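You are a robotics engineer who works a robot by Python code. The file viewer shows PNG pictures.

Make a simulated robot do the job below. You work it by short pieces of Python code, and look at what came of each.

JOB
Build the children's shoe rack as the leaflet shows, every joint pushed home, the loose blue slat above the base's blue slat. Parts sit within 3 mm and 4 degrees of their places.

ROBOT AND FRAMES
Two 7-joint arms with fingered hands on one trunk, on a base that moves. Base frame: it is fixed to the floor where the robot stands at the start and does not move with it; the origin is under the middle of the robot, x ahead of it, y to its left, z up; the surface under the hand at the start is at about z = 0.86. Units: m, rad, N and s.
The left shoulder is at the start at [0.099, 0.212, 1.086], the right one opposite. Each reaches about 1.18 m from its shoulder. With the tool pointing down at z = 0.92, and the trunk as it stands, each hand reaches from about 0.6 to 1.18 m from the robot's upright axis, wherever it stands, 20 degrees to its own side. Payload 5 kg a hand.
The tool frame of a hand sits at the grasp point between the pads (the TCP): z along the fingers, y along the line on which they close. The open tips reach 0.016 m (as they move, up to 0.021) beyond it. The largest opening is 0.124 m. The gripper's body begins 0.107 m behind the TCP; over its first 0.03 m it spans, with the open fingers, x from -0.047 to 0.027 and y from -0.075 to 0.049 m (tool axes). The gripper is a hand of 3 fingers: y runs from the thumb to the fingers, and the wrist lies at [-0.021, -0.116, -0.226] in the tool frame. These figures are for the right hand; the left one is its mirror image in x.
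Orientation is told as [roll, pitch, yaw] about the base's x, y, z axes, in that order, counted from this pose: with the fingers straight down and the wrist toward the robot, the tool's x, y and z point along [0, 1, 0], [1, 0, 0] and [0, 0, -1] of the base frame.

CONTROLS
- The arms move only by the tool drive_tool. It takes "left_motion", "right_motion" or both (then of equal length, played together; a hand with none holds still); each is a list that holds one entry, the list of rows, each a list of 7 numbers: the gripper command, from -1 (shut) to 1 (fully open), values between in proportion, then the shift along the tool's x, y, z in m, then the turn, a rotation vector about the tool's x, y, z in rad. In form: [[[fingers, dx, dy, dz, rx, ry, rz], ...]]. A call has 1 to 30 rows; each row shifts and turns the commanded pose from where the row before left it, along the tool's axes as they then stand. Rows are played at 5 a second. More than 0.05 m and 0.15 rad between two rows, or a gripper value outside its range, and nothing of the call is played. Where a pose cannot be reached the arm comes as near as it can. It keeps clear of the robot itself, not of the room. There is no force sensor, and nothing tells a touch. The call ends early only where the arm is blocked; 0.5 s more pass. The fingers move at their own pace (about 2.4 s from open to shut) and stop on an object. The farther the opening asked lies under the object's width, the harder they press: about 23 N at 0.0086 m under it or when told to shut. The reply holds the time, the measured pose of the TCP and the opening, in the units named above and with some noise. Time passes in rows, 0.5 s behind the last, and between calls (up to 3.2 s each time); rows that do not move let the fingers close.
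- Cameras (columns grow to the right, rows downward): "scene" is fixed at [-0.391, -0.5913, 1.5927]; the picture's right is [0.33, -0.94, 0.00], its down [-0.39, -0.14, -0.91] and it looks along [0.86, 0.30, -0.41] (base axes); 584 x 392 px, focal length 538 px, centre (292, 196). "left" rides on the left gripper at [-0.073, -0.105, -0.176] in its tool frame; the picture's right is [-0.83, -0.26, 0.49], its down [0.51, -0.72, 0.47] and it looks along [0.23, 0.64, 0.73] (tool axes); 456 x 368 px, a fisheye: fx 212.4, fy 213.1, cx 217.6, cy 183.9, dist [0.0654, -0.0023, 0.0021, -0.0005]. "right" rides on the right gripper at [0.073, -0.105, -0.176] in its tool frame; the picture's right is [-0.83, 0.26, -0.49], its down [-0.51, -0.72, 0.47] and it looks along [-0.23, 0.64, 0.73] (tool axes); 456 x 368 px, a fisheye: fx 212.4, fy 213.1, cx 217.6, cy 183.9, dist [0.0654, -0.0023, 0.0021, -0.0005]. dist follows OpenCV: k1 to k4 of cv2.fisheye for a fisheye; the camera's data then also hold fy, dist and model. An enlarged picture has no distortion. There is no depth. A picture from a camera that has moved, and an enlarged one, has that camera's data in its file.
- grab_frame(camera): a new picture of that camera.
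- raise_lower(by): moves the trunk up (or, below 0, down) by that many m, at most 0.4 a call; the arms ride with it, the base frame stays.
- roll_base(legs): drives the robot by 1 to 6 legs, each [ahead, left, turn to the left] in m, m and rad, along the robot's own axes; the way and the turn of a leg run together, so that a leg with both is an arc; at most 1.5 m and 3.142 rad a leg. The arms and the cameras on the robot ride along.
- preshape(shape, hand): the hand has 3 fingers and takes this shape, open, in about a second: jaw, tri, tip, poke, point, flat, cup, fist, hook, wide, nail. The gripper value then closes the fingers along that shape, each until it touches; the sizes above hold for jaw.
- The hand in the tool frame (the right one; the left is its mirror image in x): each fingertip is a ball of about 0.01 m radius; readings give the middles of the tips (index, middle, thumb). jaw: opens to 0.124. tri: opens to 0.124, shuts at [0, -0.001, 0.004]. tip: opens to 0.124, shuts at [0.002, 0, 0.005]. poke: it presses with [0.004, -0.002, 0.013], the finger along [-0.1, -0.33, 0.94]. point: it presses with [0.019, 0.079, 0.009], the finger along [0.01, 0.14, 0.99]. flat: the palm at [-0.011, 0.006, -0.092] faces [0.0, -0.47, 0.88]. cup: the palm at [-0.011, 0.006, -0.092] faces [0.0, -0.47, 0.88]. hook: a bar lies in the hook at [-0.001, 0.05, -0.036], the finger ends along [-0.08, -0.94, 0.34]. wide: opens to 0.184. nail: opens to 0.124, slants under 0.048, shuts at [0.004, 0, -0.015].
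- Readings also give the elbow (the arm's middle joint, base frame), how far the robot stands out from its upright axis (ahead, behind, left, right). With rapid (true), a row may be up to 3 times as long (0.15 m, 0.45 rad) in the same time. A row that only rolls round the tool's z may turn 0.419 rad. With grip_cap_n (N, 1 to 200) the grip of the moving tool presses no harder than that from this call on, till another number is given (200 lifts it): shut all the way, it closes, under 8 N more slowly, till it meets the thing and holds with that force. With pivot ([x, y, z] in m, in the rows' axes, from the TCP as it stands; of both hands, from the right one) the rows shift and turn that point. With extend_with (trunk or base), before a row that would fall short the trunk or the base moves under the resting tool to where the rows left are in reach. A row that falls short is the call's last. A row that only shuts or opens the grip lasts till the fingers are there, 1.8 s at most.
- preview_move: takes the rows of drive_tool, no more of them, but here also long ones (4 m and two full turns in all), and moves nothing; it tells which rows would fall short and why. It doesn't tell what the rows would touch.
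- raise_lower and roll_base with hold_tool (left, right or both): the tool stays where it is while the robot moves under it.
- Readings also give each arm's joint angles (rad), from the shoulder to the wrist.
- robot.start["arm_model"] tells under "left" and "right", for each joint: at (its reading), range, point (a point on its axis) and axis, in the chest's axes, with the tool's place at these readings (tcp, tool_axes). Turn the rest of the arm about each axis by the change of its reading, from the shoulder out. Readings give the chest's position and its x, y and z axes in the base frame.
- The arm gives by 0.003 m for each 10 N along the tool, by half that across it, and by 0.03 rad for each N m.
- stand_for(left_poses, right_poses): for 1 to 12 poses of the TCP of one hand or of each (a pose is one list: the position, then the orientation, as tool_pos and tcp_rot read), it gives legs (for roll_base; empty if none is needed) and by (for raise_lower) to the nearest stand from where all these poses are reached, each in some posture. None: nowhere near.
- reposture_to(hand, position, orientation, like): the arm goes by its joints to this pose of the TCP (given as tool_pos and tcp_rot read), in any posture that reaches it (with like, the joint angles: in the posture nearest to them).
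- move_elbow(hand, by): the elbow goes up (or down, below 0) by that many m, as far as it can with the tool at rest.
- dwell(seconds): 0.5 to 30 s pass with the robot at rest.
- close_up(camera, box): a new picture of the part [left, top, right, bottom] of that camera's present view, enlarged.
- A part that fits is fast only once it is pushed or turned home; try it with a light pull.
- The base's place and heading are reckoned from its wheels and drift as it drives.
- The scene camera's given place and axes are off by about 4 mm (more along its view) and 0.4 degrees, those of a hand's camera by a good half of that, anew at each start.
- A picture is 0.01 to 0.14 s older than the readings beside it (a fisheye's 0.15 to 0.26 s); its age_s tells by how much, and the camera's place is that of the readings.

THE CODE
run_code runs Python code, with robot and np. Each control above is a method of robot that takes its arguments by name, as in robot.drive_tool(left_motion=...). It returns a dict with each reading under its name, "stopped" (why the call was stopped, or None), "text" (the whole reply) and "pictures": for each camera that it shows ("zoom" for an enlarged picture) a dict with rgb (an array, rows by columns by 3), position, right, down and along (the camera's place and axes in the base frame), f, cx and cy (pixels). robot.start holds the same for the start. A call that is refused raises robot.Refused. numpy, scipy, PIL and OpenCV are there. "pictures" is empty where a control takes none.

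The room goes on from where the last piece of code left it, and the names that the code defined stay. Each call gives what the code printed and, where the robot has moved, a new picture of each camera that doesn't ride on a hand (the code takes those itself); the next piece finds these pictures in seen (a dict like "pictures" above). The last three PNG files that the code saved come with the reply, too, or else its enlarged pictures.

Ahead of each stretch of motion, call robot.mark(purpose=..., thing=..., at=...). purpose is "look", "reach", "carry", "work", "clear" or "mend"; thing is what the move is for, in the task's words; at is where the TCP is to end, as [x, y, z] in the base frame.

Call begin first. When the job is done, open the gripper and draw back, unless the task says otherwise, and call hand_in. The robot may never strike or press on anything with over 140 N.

Request:
begin()

```text
The code runs in /workdir/runs/start0.
time_s: 0.0
left_tool_pos: [0.7075, 0.1973, 1.1572]
left_tcp_rot: [0.0, 0.0, 0.0]
left_gripper_width: 0.1238
left_shape: jaw
left_fingertips: [[-0.0096, 0.0708, 0.0041], [0.016, 0.0708, 0.0049], [0.0, -0.0722, 0.0015]]
left_joint angles: [2.098, 0.731, -0.717, 1.957, 1.143, -2.011, 0.894]
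left_elbow: [0.4727, 0.5156, 1.078]
right_tool_pos: [0.6408, -0.4617, 1.1258]
right_tcp_rot: [0.0, 0.0, 0.0]
right_gripper_width: 0.1235
right_shape: jaw
right_fingertips: [[0.0089, 0.0707, 0.0042], [-0.0161, 0.0727, 0.0048], [-0.0005, -0.0721, 0.0015]]
right_joint angles: [0.632, 1.892, 0.372, 1.967, 1.703, -1.201, 0.531]
right_elbow: [0.1333, -0.6569, 1.2498]
trunk travel left (down, up): [-0.275, 0.288]
robot x, y, heading: [0.0015, -0.0014, -0.001]
stands out: [0.802, 0.297, 0.609, 0.752]
chest position: [0.083, 0.0008, 1.0985]
chest axes: [[0.8074, 0.0, -0.59], [0.0, 1.0, 0.0], [0.59, 0.0, 0.8074]]
at 0 s; pictures: scene
```

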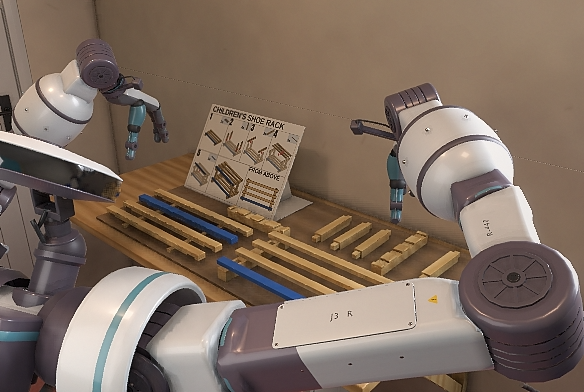

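```python
from PIL import Image
import os, json
print(os.getcwd())
def save(p,name,scale=1):
    im=Image.fromarray(np.asarray(p['rgb']).astype(np.uint8))
    if scale!=1: im=im.resize((int(im.width*scale),int(im.height*scale)),Image.LANCZOS)
    im.save(name)
r=robot.close_up(camera='scene',box=[180,95,320,225])
print(r['text'])
z1=r['pictures']['zoom']; print({k:v for k,v in z1.items() if k!='rgb'}, z1['rgb'].shape)
save(z1,'z1.png')
L0=robot.grab_frame(camera='left')['pictures']['left']; save(L0,'l0.png',2)
R0=robot.grab_frame(camera='right')['pictures']['right']; save(R0,'r0.png',2)
print({k:v for k,v in L0.items() if k!='rgb'})
print({k:v for k,v in R0.items() if k!='rgb'})
print(robot.start.keys())
print(robot.start['arm_model'])
```

```text
/workdir/runs/start0
3.02 times; it has an f, cx and cy of its own
{'position': array([-0.391 , -0.5913,  1.5927]), 'right': array([ 0.3325, -0.9431,  0.    ]), 'down': array([-0.3871, -0.1365, -0.9119]), 'along': array([ 0.86  ,  0.3032, -0.4105]), 'f': 1623.8, 'cx': 418.6, 'cy': 304.6, 'age_s': 0.02} (392, 584, 3)
{'position': array([0.6022, 0.1231, 1.3319]), 'right': array([-0.2593, -0.8304, -0.4933]), 'down': array([-0.7217,  0.506 , -0.4723]), 'along': array([ 0.6417,  0.2335, -0.7305]), 'f': 212.4, 'cx': 217.6, 'cy': 183.9, 'fy': 213.1, 'dist': array([ 0.0654, -0.0023,  0.0021, -0.0005]), 'model': 'fisheye', 'age_s': 0.18}
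{'position': array([ 0.5348, -0.3881,  1.3026]), 'right': array([ 0.2609, -0.8292,  0.4943]), 'down': array([-0.7198, -0.5084, -0.4727]), 'along': array([ 0.6432, -0.2325, -0.7294]), 'f': 212.4, 'cx': 217.6, 'cy': 183.9, 'fy': 213.1, 'dist': array([ 0.0654, -0.0023,  0.0021, -0.0005]), 'model': 'fisheye', 'age_s': 0.252}
dict_keys(['stopped', 'text', 'time_s', 'left_tool_pos', 'left_tcp_rot', 'left_gripper_width', 'left_shape', 'left_fingertips', 'left_joint angles', 'left_elbow', 'right_tool_pos', 'right_tcp_rot', 'right_gripper_width', 'right_shape', 'right_fingertips', 'right_joint angles', 'right_elbow', 'trunk travel left (down, up)', 'robot x, y, heading', 'stands out', 'chest position', 'chest axes', 'pictures', 'arm_model'])
{'left': {'at': [2.09771, 0.73094, -0.71698, 1.95686, 1.14389, -2.0101, 0.89343], 'range': [[-1.15192, 2.96706], [-0.40143, 2.56563], [-2.56563, 2.56563], [0.03491, 2.51327], [-2.86234, 2.86234], [-2.00713, 2.00713], [-3.00197, 3.00197]], 'point': [[0.02, 0.1279, 0.0], [0.02, 0.2117, 0.0], [0.1124, 0.3075, 0.0537], [0.3279, 0.5135, 0.2105], [0.315, 0.4295, 0.329], [0.2423, 0.2179, 0.5292], [0.2949, 0.2179, 0.5133]], 'axis': [[0.0, -1.0, 0.0], [-0.5029, 0.0, 0.8643], [-0.6436, -0.6675, -0.3745], [0.7654, -0.5612, -0.3149], [0.2423, 0.7046, -0.6669], [-0.2258, -0.6276, -0.7451], [-0.957, 0.0, 0.29]], 'slides': [False, False, False, False, False, False, False], 'tcp': [0.4688, 0.1965, 0.4154], 'tool_axes': [[-0.0003, 1.0, -0.001], [0.8075, 0.0008, 0.5898], [0.5898, -0.0006, -0.8075]]}, 'right': {'at': [0.63129, 1.89246, 0.37193, 1.96751, 1.70257, -1.20148, 0.53128], 'range': [[-1.15192, 2.96706], [-0.40143, 2.56563], [-2.56563, 2.56563], [0.03491, 2.51327], [-2.86234, 2.86234], [-2.00713, 2.00713], [-3.00197, 3.00197]], 'point': [[0.02, -0.128,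 0.0], [0.02, -0.2117, 0.0], [-0.0068, -0.3479, 0.0366], [-0.0496, -0.6615, 0.1519], [0.0335, -0.6245, 0.2658], [0.2071, -0.4826, 0.4655], [0.2598, -0.4826, 0.4496]], 'axis': [[0.0, -1.0, 0.0], [-0.8073, 0.0, -0.5902], [-0.1866, -0.9487, 0.2553], [-0.815, 0.2946, 0.499], [0.5781, 0.4726, 0.6652], [0.1467, -0.8621, 0.485], [0.9572, 0.0001, -0.2893]], 'slides': [False, False, False, False, False, False, False], 'tcp': [0.4337, -0.4612, 0.3519], 'tool_axes': [[-0.0002, 1.0, -0.0001], [0.8071, 0.0002, 0.5904], [0.5904, 0.0, -0.8071]]}}
at 0 s; pictures: z1.png, l0.png, r0.png
```

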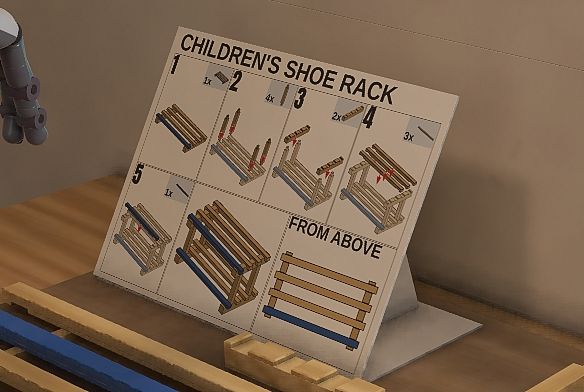

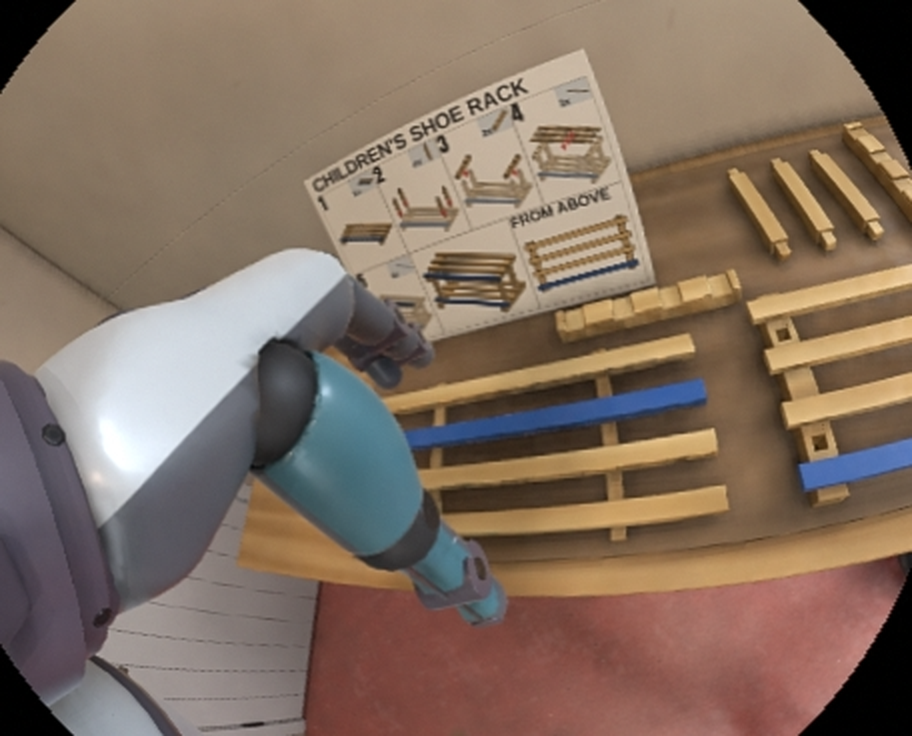

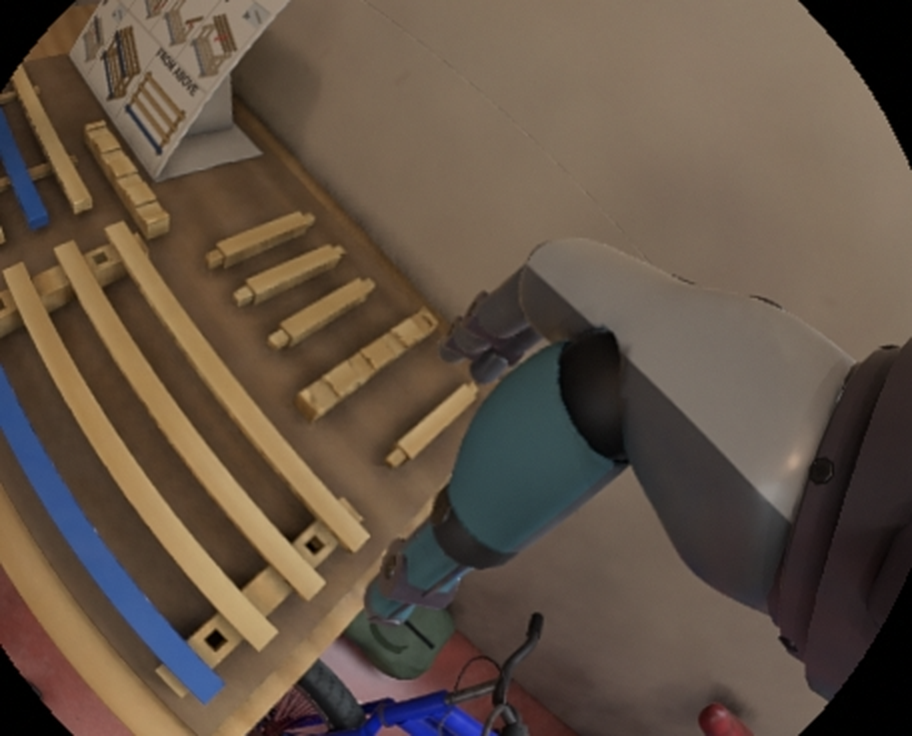

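```python
for i,b in enumerate([[200,110,260,170],[240,115,310,180],[185,145,285,215]]):
    r=robot.close_up(camera='scene',box=b); print(r['text'])
    save(r['pictures']['zoom'],f'z{i}.png',2)
```

```text
6.53 times; it has an f, cx and cy of its own
6.03 times; it has an f, cx and cy of its own
5.60 times; it has an f, cx and cy of its own
at 0 s; pictures: z0.png, z1.png, z2.png
```

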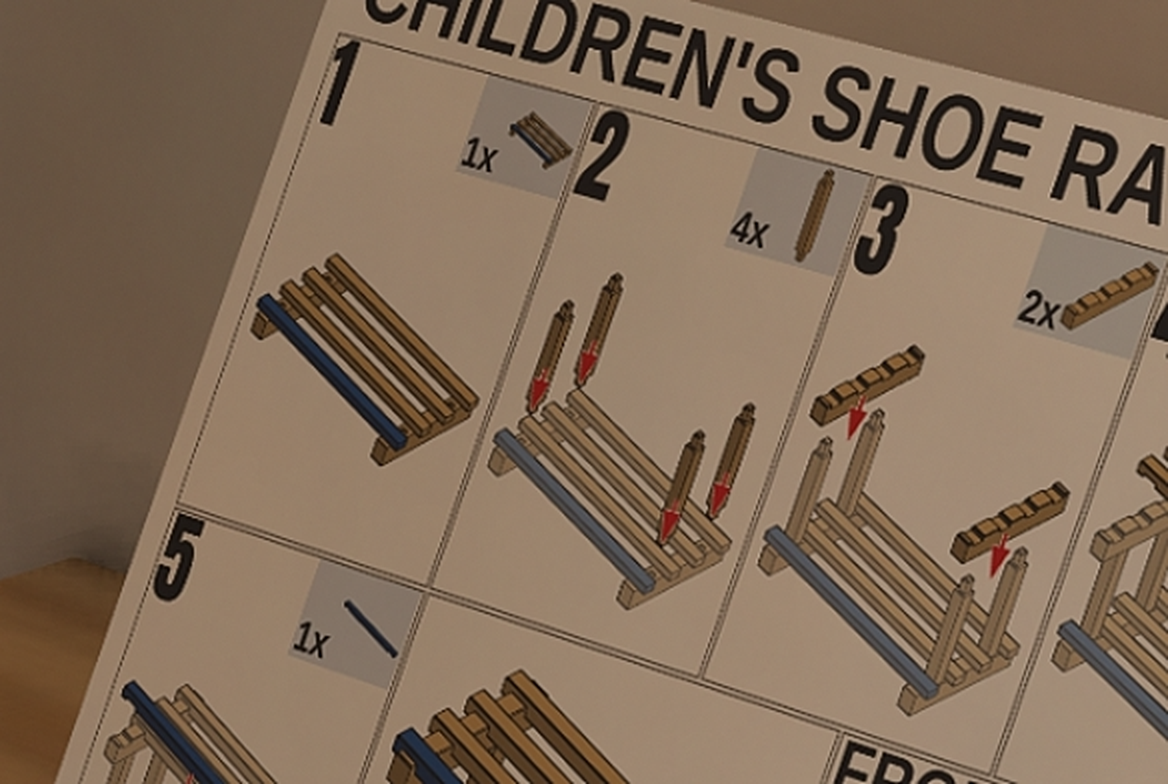

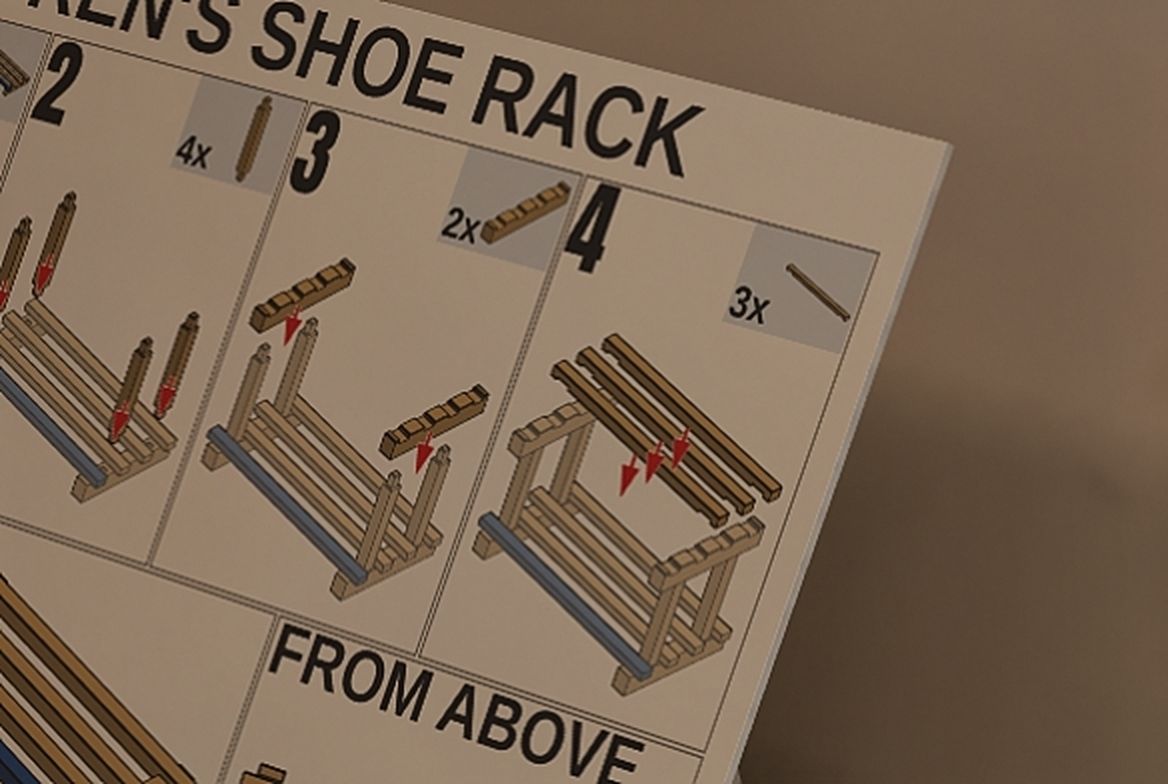

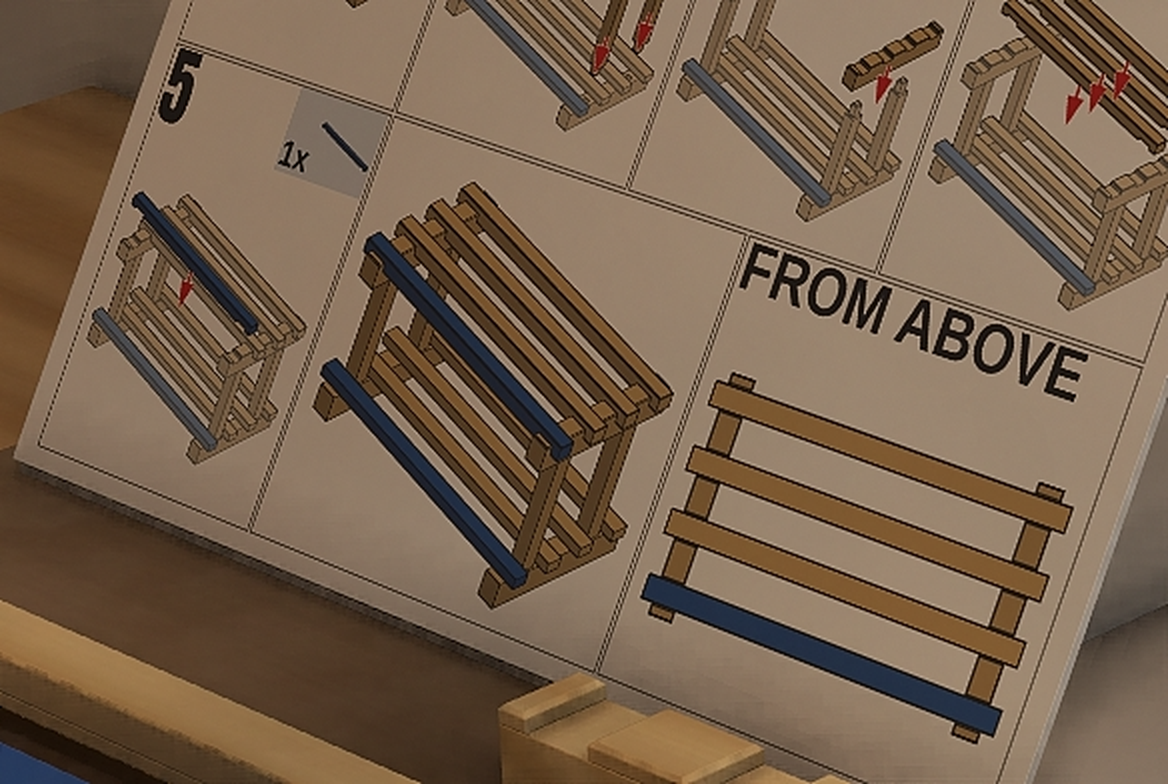

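```python
S={}
for n,b in dict(a=[95,180,245,275],b=[205,195,355,295],c=[295,205,475,310]).items():
    r=robot.close_up(camera='scene',box=b); print(r['text'])
    S[n]=r['pictures']['zoom']
    save(S[n],f's_{n}.png',2)
```

```text
3.89 times; it has an f, cx and cy of its own
3.89 times; it has an f, cx and cy of its own
3.24 times; it has an f, cx and cy of its own
at 0 s; pictures: s_a.png, s_b.png, s_c.png
```

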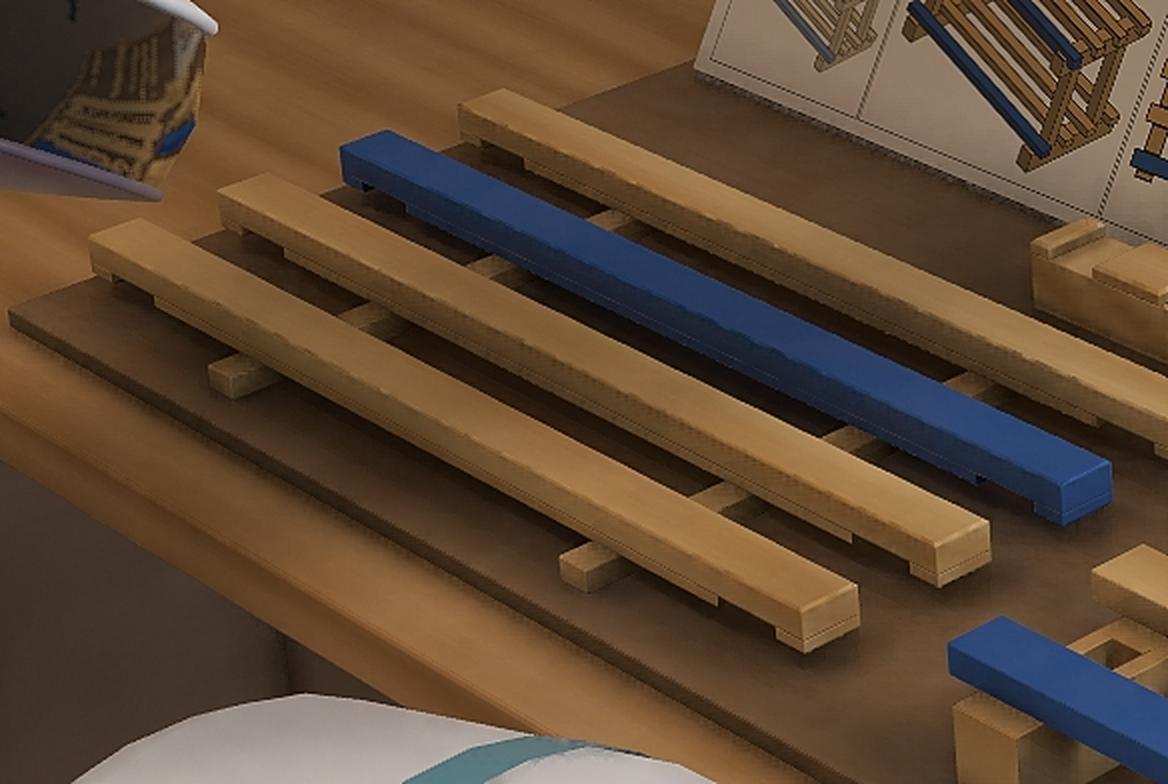

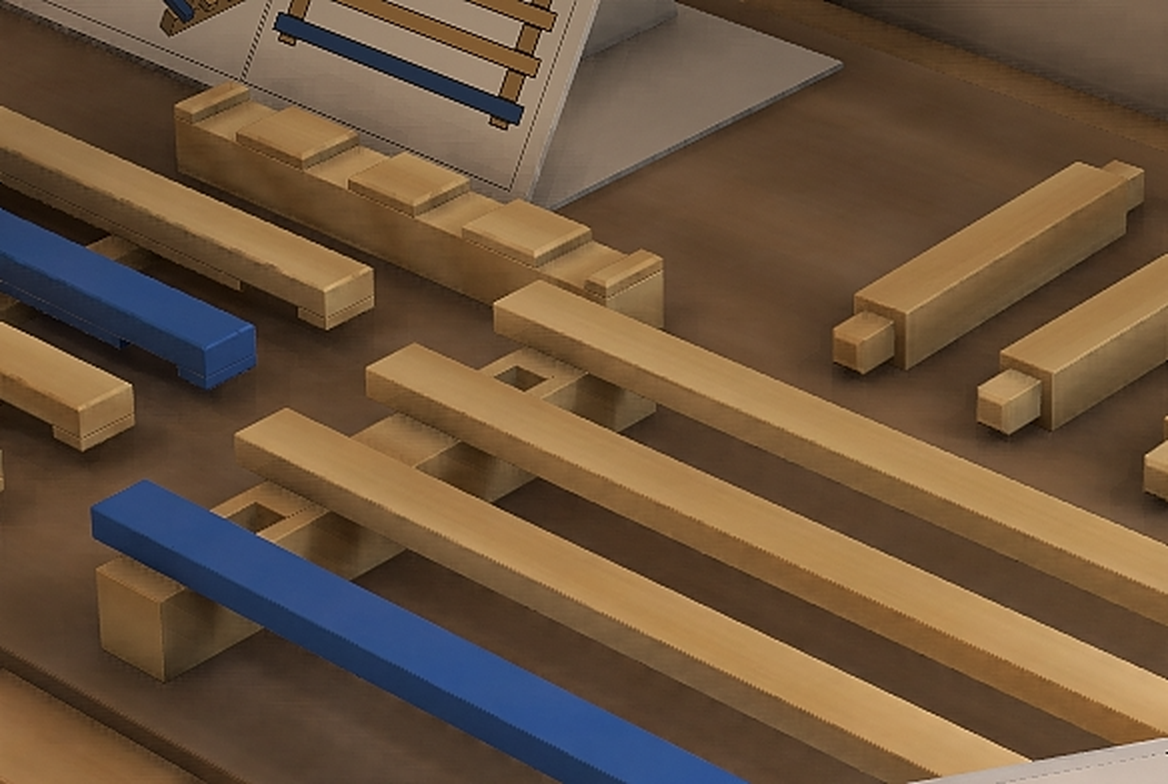

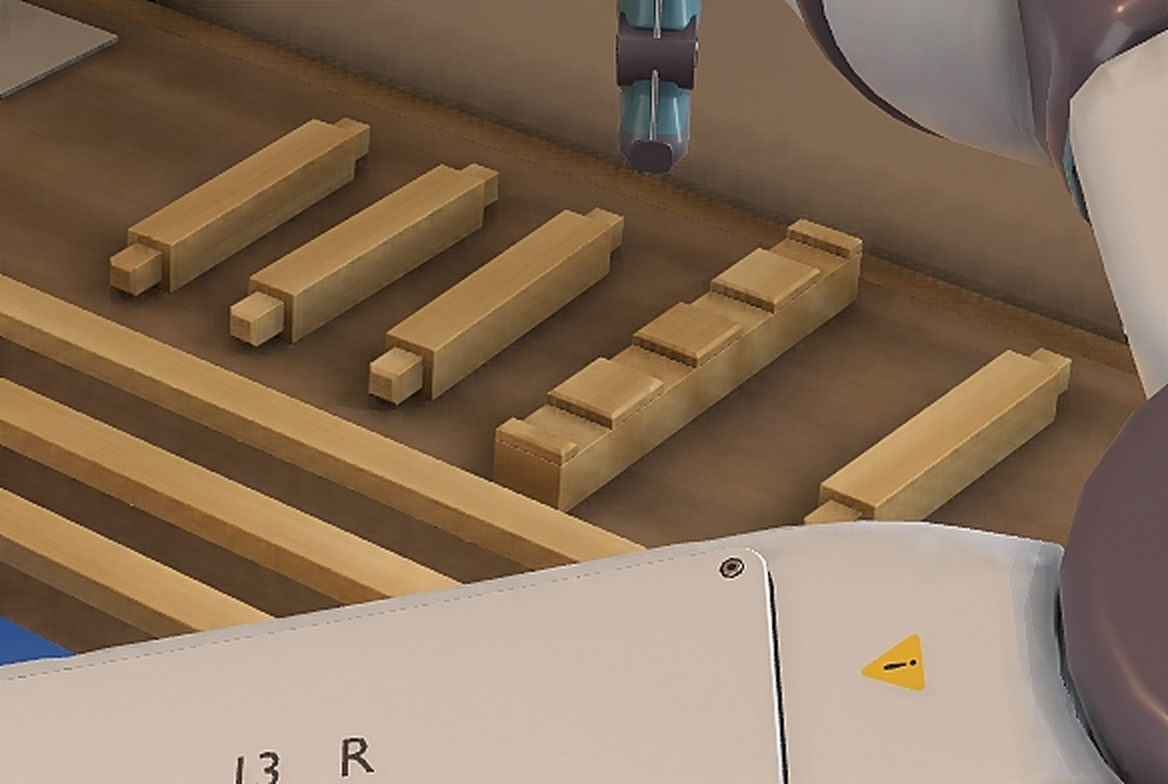

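```python
for n,(c,b) in dict(ra=('right',[90,90,250,240]),rb=('right',[60,230,200,360]),rc=('right',[0,50,120,170])).items():
    r=robot.close_up(camera=c,box=b); print(r['text'])
    S[n]=r['pictures']['zoom']; print({k:v for k,v in S[n].items() if k!='rgb'},S[n]['rgb'].shape)
    save(S[n],f's_{n}.png',2)
```

```text
2.47 times; it has an f, cx and cy of its own
{'position': array([ 0.5348, -0.3881,  1.3026]), 'right': array([ 0.2609, -0.8292,  0.4943]), 'down': array([-0.7198, -0.5084, -0.4727]), 'along': array([ 0.6432, -0.2325, -0.7294]), 'f': 523.8, 'cx': 370.9, 'cy': 285.8, 'age_s': 0.252} (456, 456, 3)
2.05 times; it has an f, cx and cy of its own
{'position': array([ 0.5348, -0.3881,  1.3026]), 'right': array([ 0.2609, -0.8292,  0.4943]), 'down': array([-0.7198, -0.5084, -0.4727]), 'along': array([ 0.6432, -0.2325, -0.7294]), 'f': 434.4, 'cx': 492.4, 'cy': -94.1, 'age_s': 0.252} (456, 456, 3)
1.73 times; it has an f, cx and cy of its own
{'position': array([ 0.5348, -0.3881,  1.3026]), 'right': array([ 0.2609, -0.8292,  0.4943]), 'down': array([-0.7198, -0.5084, -0.4727]), 'along': array([ 0.6432, -0.2325, -0.7294]), 'f': 367.7, 'cx': 635.4, 'cy': 435.5, 'age_s': 0.252} (456, 456, 3)
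at 0 s; pictures: s_ra.png, s_rb.png, s_rc.png
```

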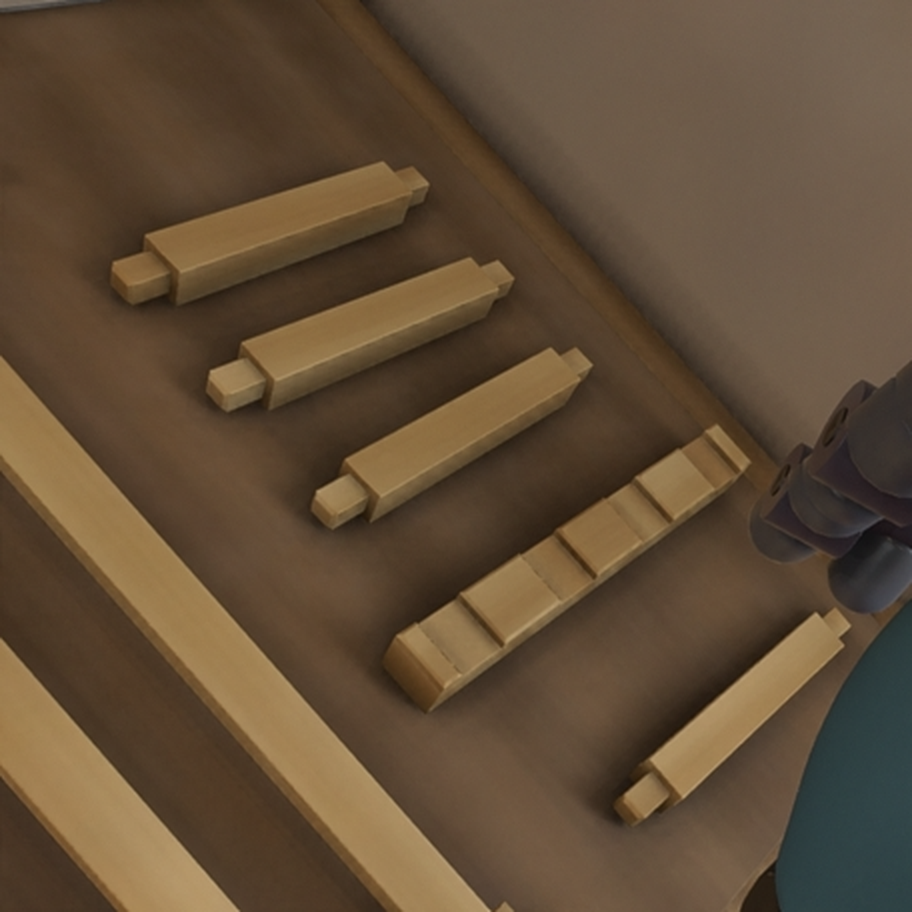

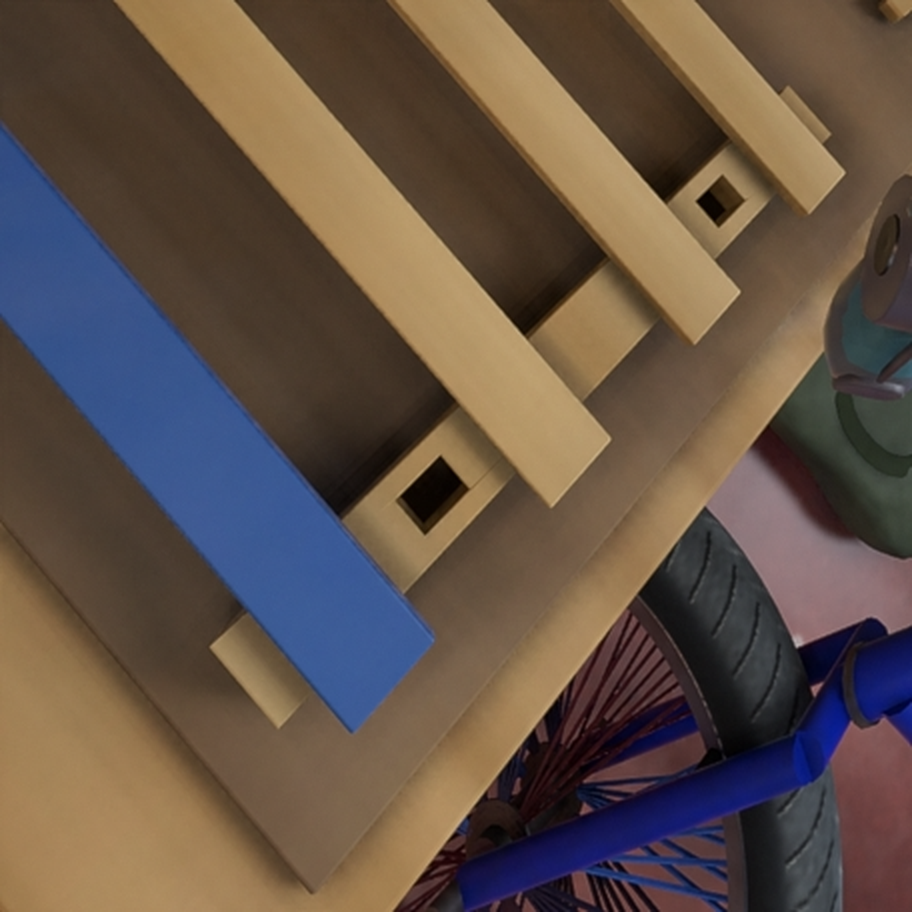

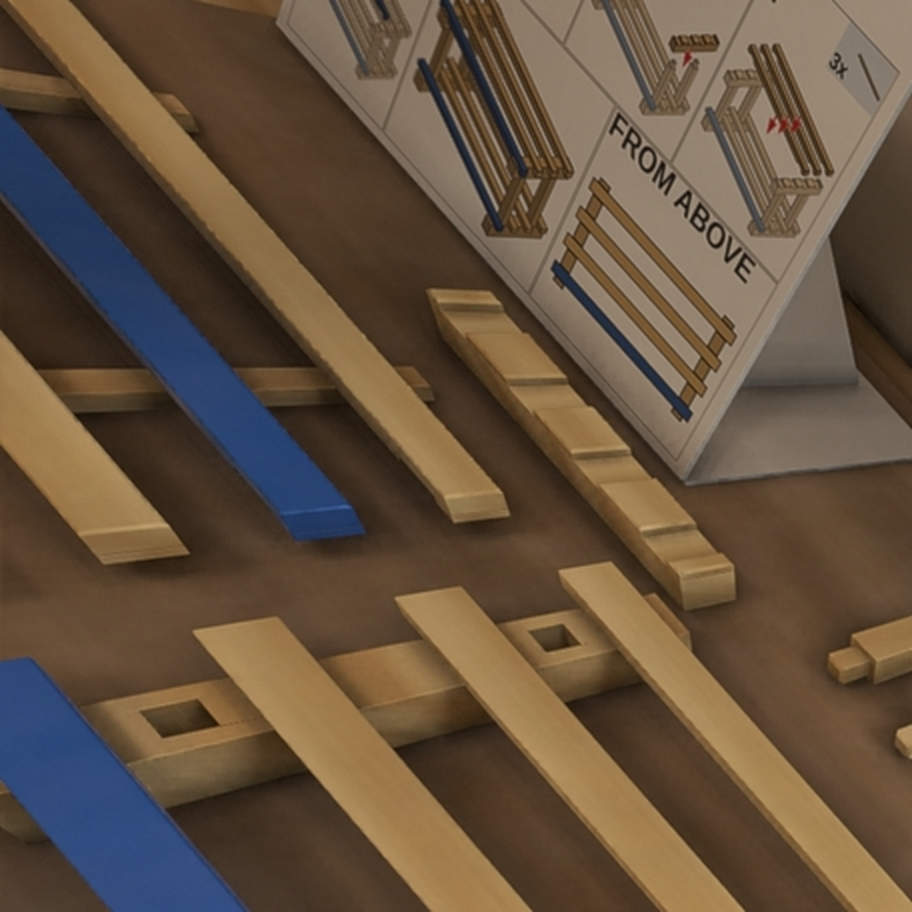

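```python
for n,(c,b) in dict(la=('left',[350,50,456,150]),lb=('left',[350,130,456,260]),lc=('left',[190,120,380,290])).items():
    r=robot.close_up(camera=c,box=b); print(r['text'])
    S[n]=r['pictures']['zoom']; print({k:v for k,v in S[n].items() if k!='rgb'},S[n]['rgb'].shape)
    save(S[n],f's_{n}.png',2)
```

```text
1.09 times; it has an f, cx and cy of its own
{'position': array([0.6022, 0.1231, 1.3319]), 'right': array([-0.2593, -0.8304, -0.4933]), 'down': array([-0.7217,  0.506 , -0.4723]), 'along': array([ 0.6417,  0.2335, -0.7305]), 'f': 232.0, 'cx': -41.8, 'cy': 497.4, 'age_s': 0.18} (456, 456, 3)
1.88 times; it has an f, cx and cy of its own
{'position': array([0.6022, 0.1231, 1.3319]), 'right': array([-0.2593, -0.8304, -0.4933]), 'down': array([-0.7217,  0.506 , -0.4723]), 'along': array([ 0.6417,  0.2335, -0.7305]), 'f': 398.7, 'cx': -278.3, 'cy': 191.3, 'age_s': 0.18} (456, 456, 3)
1.89 times; it has an f, cx and cy of its own
{'position': array([0.6022, 0.1231, 1.3319]), 'right': array([-0.2593, -0.8304, -0.4933]), 'down': array([-0.7217,  0.506 , -0.4723]), 'along': array([ 0.6417,  0.2335, -0.7305]), 'f': 402.4, 'cx': 56.2, 'cy': 171.8, 'age_s': 0.18} (456, 456, 3)
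at 0 s; pictures: s_la.png, s_lb.png, s_lc.png
```

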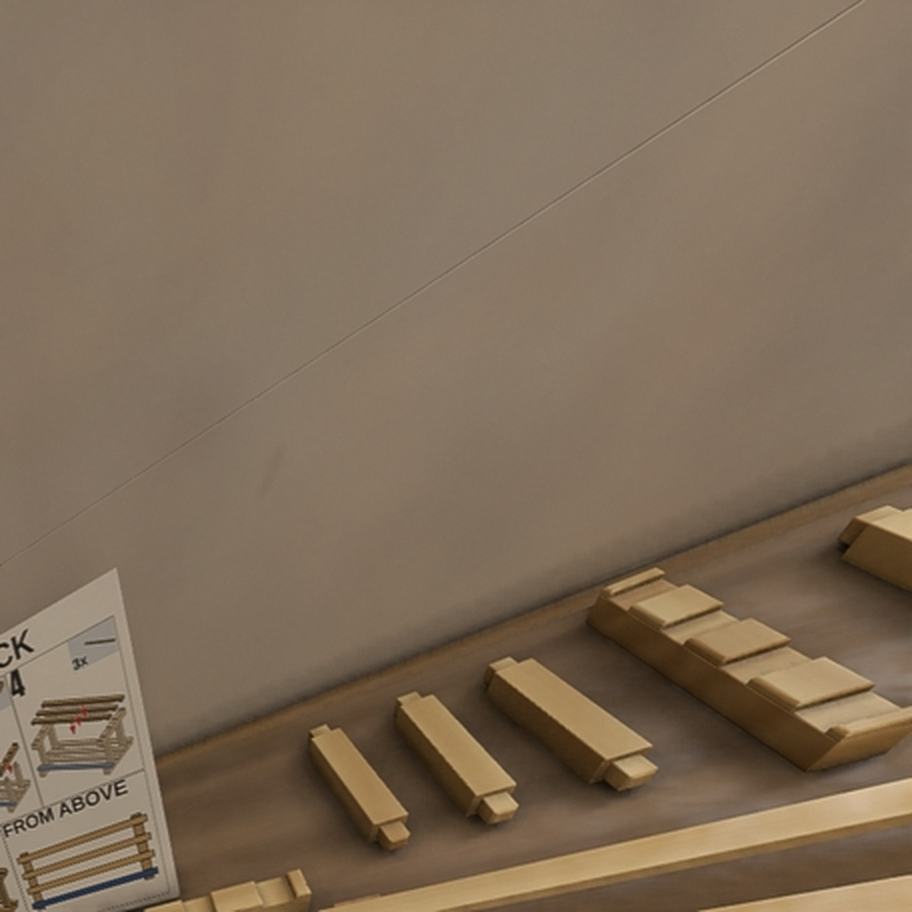

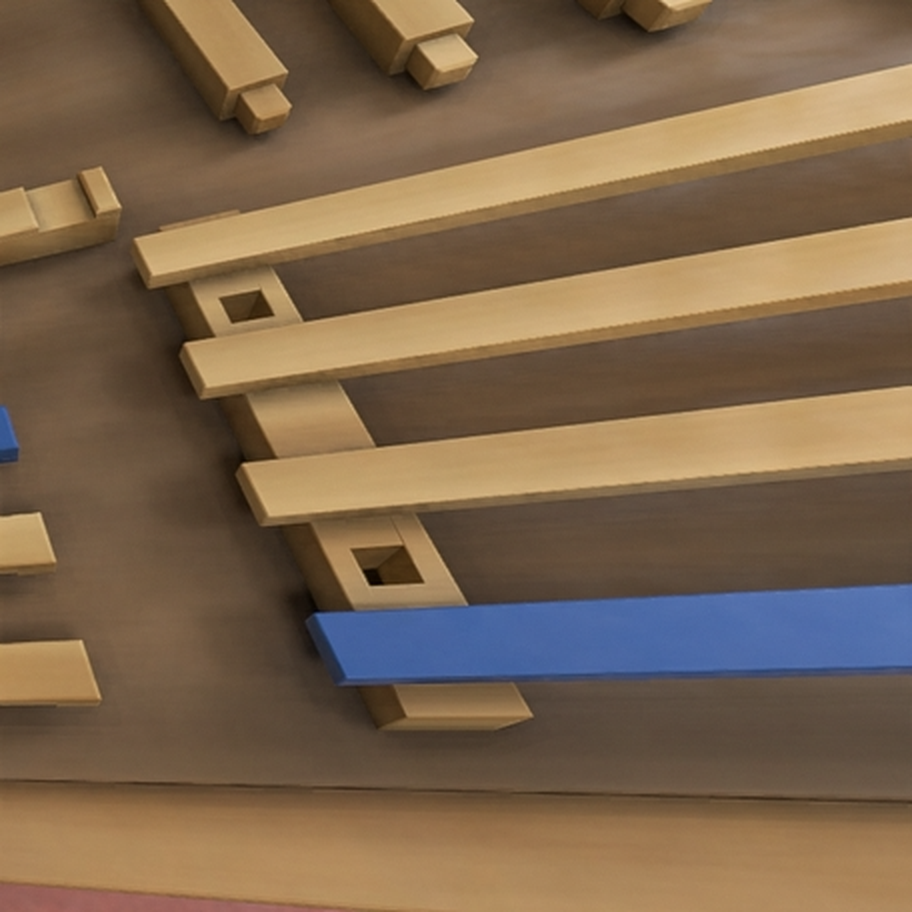

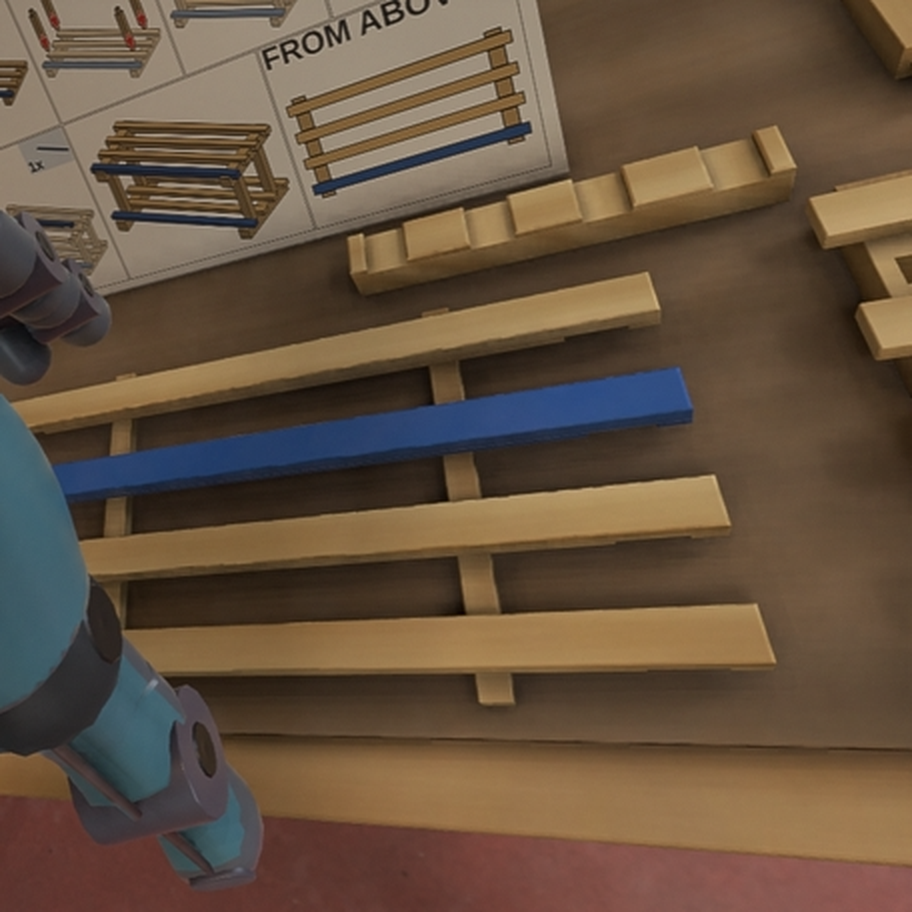

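```python
import cv2
from scipy.spatial.transform import Rotation as Rot
from scipy.optimize import least_squares
np.set_printoptions(precision=4,suppress=True,linewidth=160)
def camR(p): 
    M=np.array([p['right'],p['down'],p['along']],float)
    U,_,Vt=np.linalg.svd(M); return U@Vt
def ray(p,u,v,s=2):
    d=np.array([(u/s-p['cx'])/p['f'],(v/s-p['cy'])/p['f'],1.0])
    d=camR(p).T@d
    return np.array(p['position'],float),d/np.linalg.norm(d)
def proj(p,P,s=2):
    P=np.atleast_2d(P); c=(P-np.array(p['position']))@camR(p).T
    if p.get('model')=='fisheye':
        r=np.hypot(c[:,0],c[:,1]); th=np.arctan2(r,c[:,2]); k=p['dist']
        td=th*(1+k[0]*th**2+k[1]*th**4+k[2]*th**6+k[3]*th**8)
        return np.c_[p['cx']+p['f']*td*c[:,0]/r,p['cy']+p['fy']*td*c[:,1]/r]*s
    return np.c_[p['cx']+p['f']*c[:,0]/c[:,2],p['cy']+p['f']*c[:,1]/c[:,2]]*s
def tri(obs):
    A=np.zeros((3,3));b=np.zeros(3);rs=[]
    for n,u,v in obs:
        o,d=ray(S[n] if isinstance(n,str) else n,u,v); M=np.eye(3)-np.outer(d,d);A+=M;b+=M@o;rs.append((o,M))
    P=np.linalg.solve(A,b)
    return P,np.array([np.linalg.norm(M@(P-o))*1000 for o,M in rs]).round(1)
def onz(n,u,v,z,s=2):
    o,d=ray(S[n] if isinstance(n,str) else n,u,v,s); return o+d*(z-o[2])/d[2]
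pts={
'hole LF':[('b',254,517),('rc',179,718),('lb',387,566)],
'hole LB':[('b',523,378),('rc',554,637),('lb',246,306)],
'blue L front top':[('b',92,506),('lb',331,650)],
'blue L back top':[('b',144,480),('lb',315,613),('rc',30,658)],
's2 L front top':[('b',235,433),('lb',271,509),('rc',194,631)],
's2 L back top':[('b',287,408),('lb',244,463),('rc',276,617)],
's3 L front top':[('b',367,367),('lb',207,384),('rc',396,597)],
's4 L back top':[('b',542,281),('lb',135,238),('rc',610,562)],
'post1 near top L':[('c',128,230),('ra',146,235),('la',373,823)],
'post1 near top R':[('c',170,245),('ra',180,271),('la',407,813)],
'post1 far top L':[('c',314,119),('ra',383,162),('la',311,738)],
'post1 near bot R':[('c',170,292),('ra',176,305)],
'post3 near top L':[('c',386,334),('ra',344,459),('la',609,759)],
'post3 near top R':[('c',433,351),('ra',378,498),('la',653,745)],
'post3 far top L':[('c',568,210),('ra',551,348),('la',496,672)],
'post3 near bot R':[('c',433,400),('ra',371,522)],
'post4 near top L':[('c',820,487),('ra',647,762)],
'post4 far top L':[('c',1007,350),('ra',815,613)],
'railR near bot R':[('c',560,511),('ra',427,712)],
'railL right bot front':[('rc',684,610),('lc',792,198),('lb',117,238)],
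'slat4 R top front':[('b',326,291),('rc',446,495),('lc',659,308)],
'slat4 R top back':[('b',373,268),('rc',499,490),('lc',649,272)],
'slat1 R top front':[('a',803,612),('lc',772,658)],
}
for k,o in pts.items(): print(k,*tri(o))
```

```text
hole LF [ 0.654  -0.0713  0.8984] [8.7 7.9 1.6]
hole LB [ 0.7684 -0.1177  0.8976] [9.8 9.2 1.5]
blue L front top [ 0.635  -0.0325  0.9007] [0.7 0.7]
blue L back top [ 0.6473 -0.0369  0.9097] [8.6 1.4 7.8]
s2 L front top [ 0.6837 -0.0526  0.9107] [8.4 1.2 8.1]
s2 L back top [ 0.7046 -0.0604  0.9098] [9.1 1.4 8.4]
s3 L front top [ 0.7396 -0.0745  0.9098] [9.  0.9 8.5]
s4 L back top [ 0.8187 -0.1061  0.9086] [9.6 0.9 9.2]
post1 near top L [ 0.8802 -0.2037  0.8892] [8.  8.5 0.9]
post1 near top R [ 0.8719 -0.225   0.8897] [7.8 8.4 1. ]
post1 far top L [ 1.0129 -0.2518  0.8883] [7.8 8.7 1.3]
post1 near bot R [ 0.8806 -0.2219  0.8593] [7.7 7.7]
post3 near top L [ 0.8273 -0.3303  0.8895] [6.7 7.8 2. ]
post3 near top R [ 0.8199 -0.3516  0.889 ] [6.1 7.1 1.9]
post3 far top L [ 0.9616 -0.3794  0.8878] [6.3 7.9 2.3]
post3 near bot R [ 0.8334 -0.3501  0.8543] [5.4 5.4]
post4 near top L [ 0.7766 -0.5134  0.8796] [2.5 2.5]
post4 far top L [ 0.9125 -0.5736  0.8773] [0.5 0.5]
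railR near bot R [ 0.7561 -0.417   0.8613] [5. 5.]
railL right bot front [ 0.8403 -0.117   0.8769] [1.6 0.9 0.7]
slat4 R top front [ 0.8115 -0.0262  0.8947] [10.   9.4  1.8]
slat4 R top back [ 0.8317 -0.0353  0.8954] [10.3  9.6  1.7]
slat1 R top front [0.6543 0.0359 0.8859] [3.6 3.6]
at 0 s; pictures: none, as the robot has not moved
```

```python
def Rz(a): return Rot.from_euler('z',a).as_matrix()
R0T=np.array([[0,1,0],[1,0,0],[0,0,-1.]]).T
def toolR(rpy): return Rot.from_euler('xyz',rpy).as_matrix()@R0T
for n in 'abc': S[n]['cam']='scene'
for n in ['ra','rb','rc']: S[n]['cam']='right'
for n in ['la','lb','lc']: S[n]['cam']='left'
CAL={'scene':np.zeros(6),'left':np.zeros(6),'right':np.zeros(6)}  # shift (m) and turn in camera axes
def campose(p,cal=None):
    cal=(cal or CAL)[p['cam']]
    if '_R' not in p: p['_R']=camR(p)
    R=p['_R']; o=np.array(p['position'],float)+R.T@cal[:3]
    R=Rot.from_rotvec(cal[3:]).as_matrix().T@R
    if 'corr' in p:
        c=p['corr']; o=o+c[:3]; R=R@Rot.from_rotvec(c[3:]).as_matrix().T
    return o,R
def pj(p,P,s=1,cal=None):
    o,R=campose(p,cal); c=(np.atleast_2d(P)-o)@R.T
    if p.get('model')=='fisheye':
        r=np.hypot(c[:,0],c[:,1]); th=np.arctan2(r,c[:,2]); k=p['dist']
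        td=th*(1+k[0]*th**2+k[1]*th**4+k[2]*th**6+k[3]*th**8)
        return np.c_[p['cx']+p['f']*td*c[:,0]/r,p['cy']+p['fy']*td*c[:,1]/r]*s
    return np.c_[p['cx']+p['f']*c[:,0]/c[:,2],p['cy']+p['f']*c[:,1]/c[:,2]]*s
def ray(p,u,v,s=2,cal=None):
    o,R=campose(p,cal)
    d=R.T@np.array([(u/s-p['cx'])/p['f'],(v/s-p['cy'])/p['f'],1.0])
    return o,d/np.linalg.norm(d)
names=['bx','by','yaw','z0','Lr','wr','hr','lr','p','ws','ts','ls','hs','hu']
x0=np.array([0.63,-0.3,-0.36,0.865,0.44,0.03,0.032,0.23,0.061,0.024,0.012,0.5,0.016,0.061])
def bp(d,kind,*a):
    if kind=='slat': i,fb,lr_,top=a; q=[(i-1.5)*d['p']+fb*d['ws']/2,lr_*d['ls']/2,d['hr']+top*d['ts']]
    if kind=='hole': lr_,fb,a1,a2=a; q=[fb*d['hu']+a1*d['hs']/2,lr_*d['Lr']/2+a2*d['hs']/2,d['hr']]
    if kind=='rail': lr_,fb,side,top=a; q=[fb*d['lr']/2,lr_*d['Lr']/2+side*d['wr']/2,top*d['hr']]
    return Rz(d['yaw'])@np.array(q)+[d['bx'],d['by'],d['z0']]
ob=[('rb',352,733,'slat',0,-1,-1,1),('rb',435,640,'slat',0,1,-1,1),('rb',553,507,'slat',1,-1,-1,1),('rb',610,439,'slat',1,1,-1,1),
('rb',695,345,'slat',2,-1,-1,1),('rb',740,291,'slat',2,1,-1,1),('rb',806,216,'slat',3,-1,-1,1),('rb',845,174,'slat',3,1,-1,1),
('rb',398,498,'hole',-1,-1,-1,1),('rb',441,456,'hole',-1,-1,1,1),('rb',469,489,'hole',-1,-1,1,-1),('rb',426,534,'hole',-1,-1,-1,-1),
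('rb',696,200,'hole',-1,1,-1,1),('rb',722,174,'hole',-1,1,1,1),('rb',745,199,'hole',-1,1,1,-1),('rb',719,227,'hole',-1,1,-1,-1),
('rb',210,648,'rail',-1,-1,1,1),('rb',279,727,'rail',-1,-1,-1,1),('rb',789,86,'rail',-1,1,1,1),('rb',831,135,'rail',-1,1,-1,1),
('b',254,517,'hole',1,-1,0,0),('b',523,378,'hole',1,1,0,0),('rc',179,718,'hole',1,-1,0,0),('rc',554,637,'hole',1,1,0,0),
('lb',351,548,'hole',1,-1,1,1),('lb',403,545,'hole',1,-1,1,-1),('lb',424,584,'hole',1,-1,-1,-1),('lb',369,586,'hole',1,-1,-1,1),('lb',246,306,'hole',1,1,0,0),
('b',92,506,'slat',0,-1,1,1),('b',144,480,'slat',0,1,1,1),('b',93,537,'slat',0,-1,1,0),('b',235,433,'slat',1,-1,1,1),('b',287,408,'slat',1,1,1,1),('b',367,367,'slat',2,-1,1,1),('b',415,343,'slat',2,1,1,1),('b',495,302,'slat',3,-1,1,1),('b',542,281,'slat',3,1,1,1),
('b',96,569,'rail',1,-1,1,1),('b',161,601,'rail',1,-1,-1,1),('b',163,681,'rail',1,-1,-1,0),('b',101,648,'rail',1,-1,1,0),
('rc',30,658,'slat',0,1,1,1),('rc',194,631,'slat',1,-1,1,1),('rc',276,617,'slat',1,1,1,1),('rc',396,597,'slat',2,-1,1,1),('rc',461,587,'slat',2,1,1,1),('rc',559,570,'slat',3,-1,1,1),('rc',610,562,'slat',3,1,1,1),
('lb',315,613,'slat',0,1,1,1),('lb',244,463,'slat',1,1,1,1),('lb',185,342,'slat',2,1,1,1),('lb',135,238,'slat',3,1,1,1),
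('lb',534,716,'rail',1,-1,-1,1),('lb',382,729,'rail',1,-1,1,0),('lb',408,716,'rail',1,-1,1,1)]
free={k:v for k,v in pts.items() if k.startswith(('post1','post3','slat4','railR','post4'))}
fk=list(free); F0=np.array([tri(free[k])[0] for k in fk])
def res(x):
    d=dict(zip(names,x)); n=len(names)
    cal={c:x[n+6*i:n+6*i+6] for i,c in enumerate(['scene','left','right'])}
    F=x[n+18:].reshape(-1,3); r=[]
    def e(nm,u,v,P):
        o,dd=ray(S[nm],u,v,cal=cal); w=P-o; return (w-dd*(w@dd))/0.0005
    for o in ob: r+=list(e(o[0],o[1],o[2],bp(d,*o[3:])))
    for k,P in zip(fk,F):
        for o in free[k]: r+=list(e(*o,P))
    for c,sg in [('scene',1),('left',.55),('right',.55)]:
        r+=list(cal[c]/(sg*np.array([.003,.003,.005,.005,.005,.005])))
    return np.array(r)
sol=least_squares(res,np.r_[x0,np.zeros(18),F0.ravel()],loss='soft_l1',x_scale=0.001)
n=len(names); D=dict(zip(names,sol.x)); print({k:round(v,4) for k,v in D.items()})
for i,c in enumerate(['scene','left','right']): CAL[c]=sol.x[n+6*i:n+6*i+6].copy(); print(c,CAL[c])
r=res(sol.x); print(np.sqrt(np.mean(r**2)))
for o,e in zip(ob,r.reshape(-1,3)):
    if np.linalg.norm(e)>2: print(o,np.linalg.norm(e)*.5)
for k,P in zip(fk,sol.x[n+18:].reshape(-1,3)): print(k,P)
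```

```text
{'bx': np.float64(0.6376), 'by': np.float64(-0.2668), 'yaw': np.float64(-0.3862), 'z0': np.float64(0.8742), 'Lr': np.float64(0.3774), 'wr': np.float64(0.0294), 'hr': np.float64(0.0291), 'lr': np.float64(0.2285), 'p': np.float64(0.0608), 'ws': np.float64(0.0228), 'ts': np.float64(0.0113), 'ls': np.float64(0.436), 'hs': np.float64(0.0144), 'hu': np.float64(0.0608)}
scene [-0.0011 -0.0023 -0.0015  0.0048 -0.0068  0.0001]
left [ 0.0004 -0.0003 -0.0017  0.0011  0.0002  0.0012]
right [-0.0006  0.0001  0.0033 -0.0036 -0.0015 -0.0026]
0.5870042669524455
('rb', 806, 216, 'slat', 3, -1, -1, 1) 1.088563068301382
('b', 523, 378, 'hole', 1, 1, 0, 0) 1.8021767079281432
post1 near top L [ 0.8743 -0.2006  0.8968]
post1 near top R [ 0.866  -0.2216  0.8974]
post1 far top L [ 1.0039 -0.2479  0.8969]
post1 near bot R [ 0.8663 -0.2218  0.8743]
post3 near top L [ 0.8214 -0.3257  0.898 ]
post3 near top R [ 0.8141 -0.3467  0.8977]
post3 far top L [ 0.9526 -0.3737  0.8973]
post3 near bot R [ 0.8163 -0.3477  0.874 ]
post4 near top L [ 0.7633 -0.5055  0.8973]
post4 far top L [ 0.8896 -0.5625  0.8987]
railR near bot R [ 0.7442 -0.4124  0.8785]
slat4 R top front [ 0.8079 -0.0242  0.9003]
slat4 R top back [ 0.8278 -0.0332  0.9012]
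at 0 s; pictures: none, as the robot has not moved
```

```python
def zoom(cam,box,name=None,sc=2,show=True):
    p=robot.close_up(camera=cam,box=[int(round(b)) for b in box])['pictures']['zoom']; p['cam']=cam
    if name:
        S[name]=p
        if show: save(p,f's_{name}.png',sc)
    return p
zoom('scene',[305,208,395,268],'d');zoom('scene',[365,225,465,290],'e');zoom('scene',[195,200,295,265],'f')
```

```text
at 0 s; pictures: s_d.png, s_e.png, s_f.png
```

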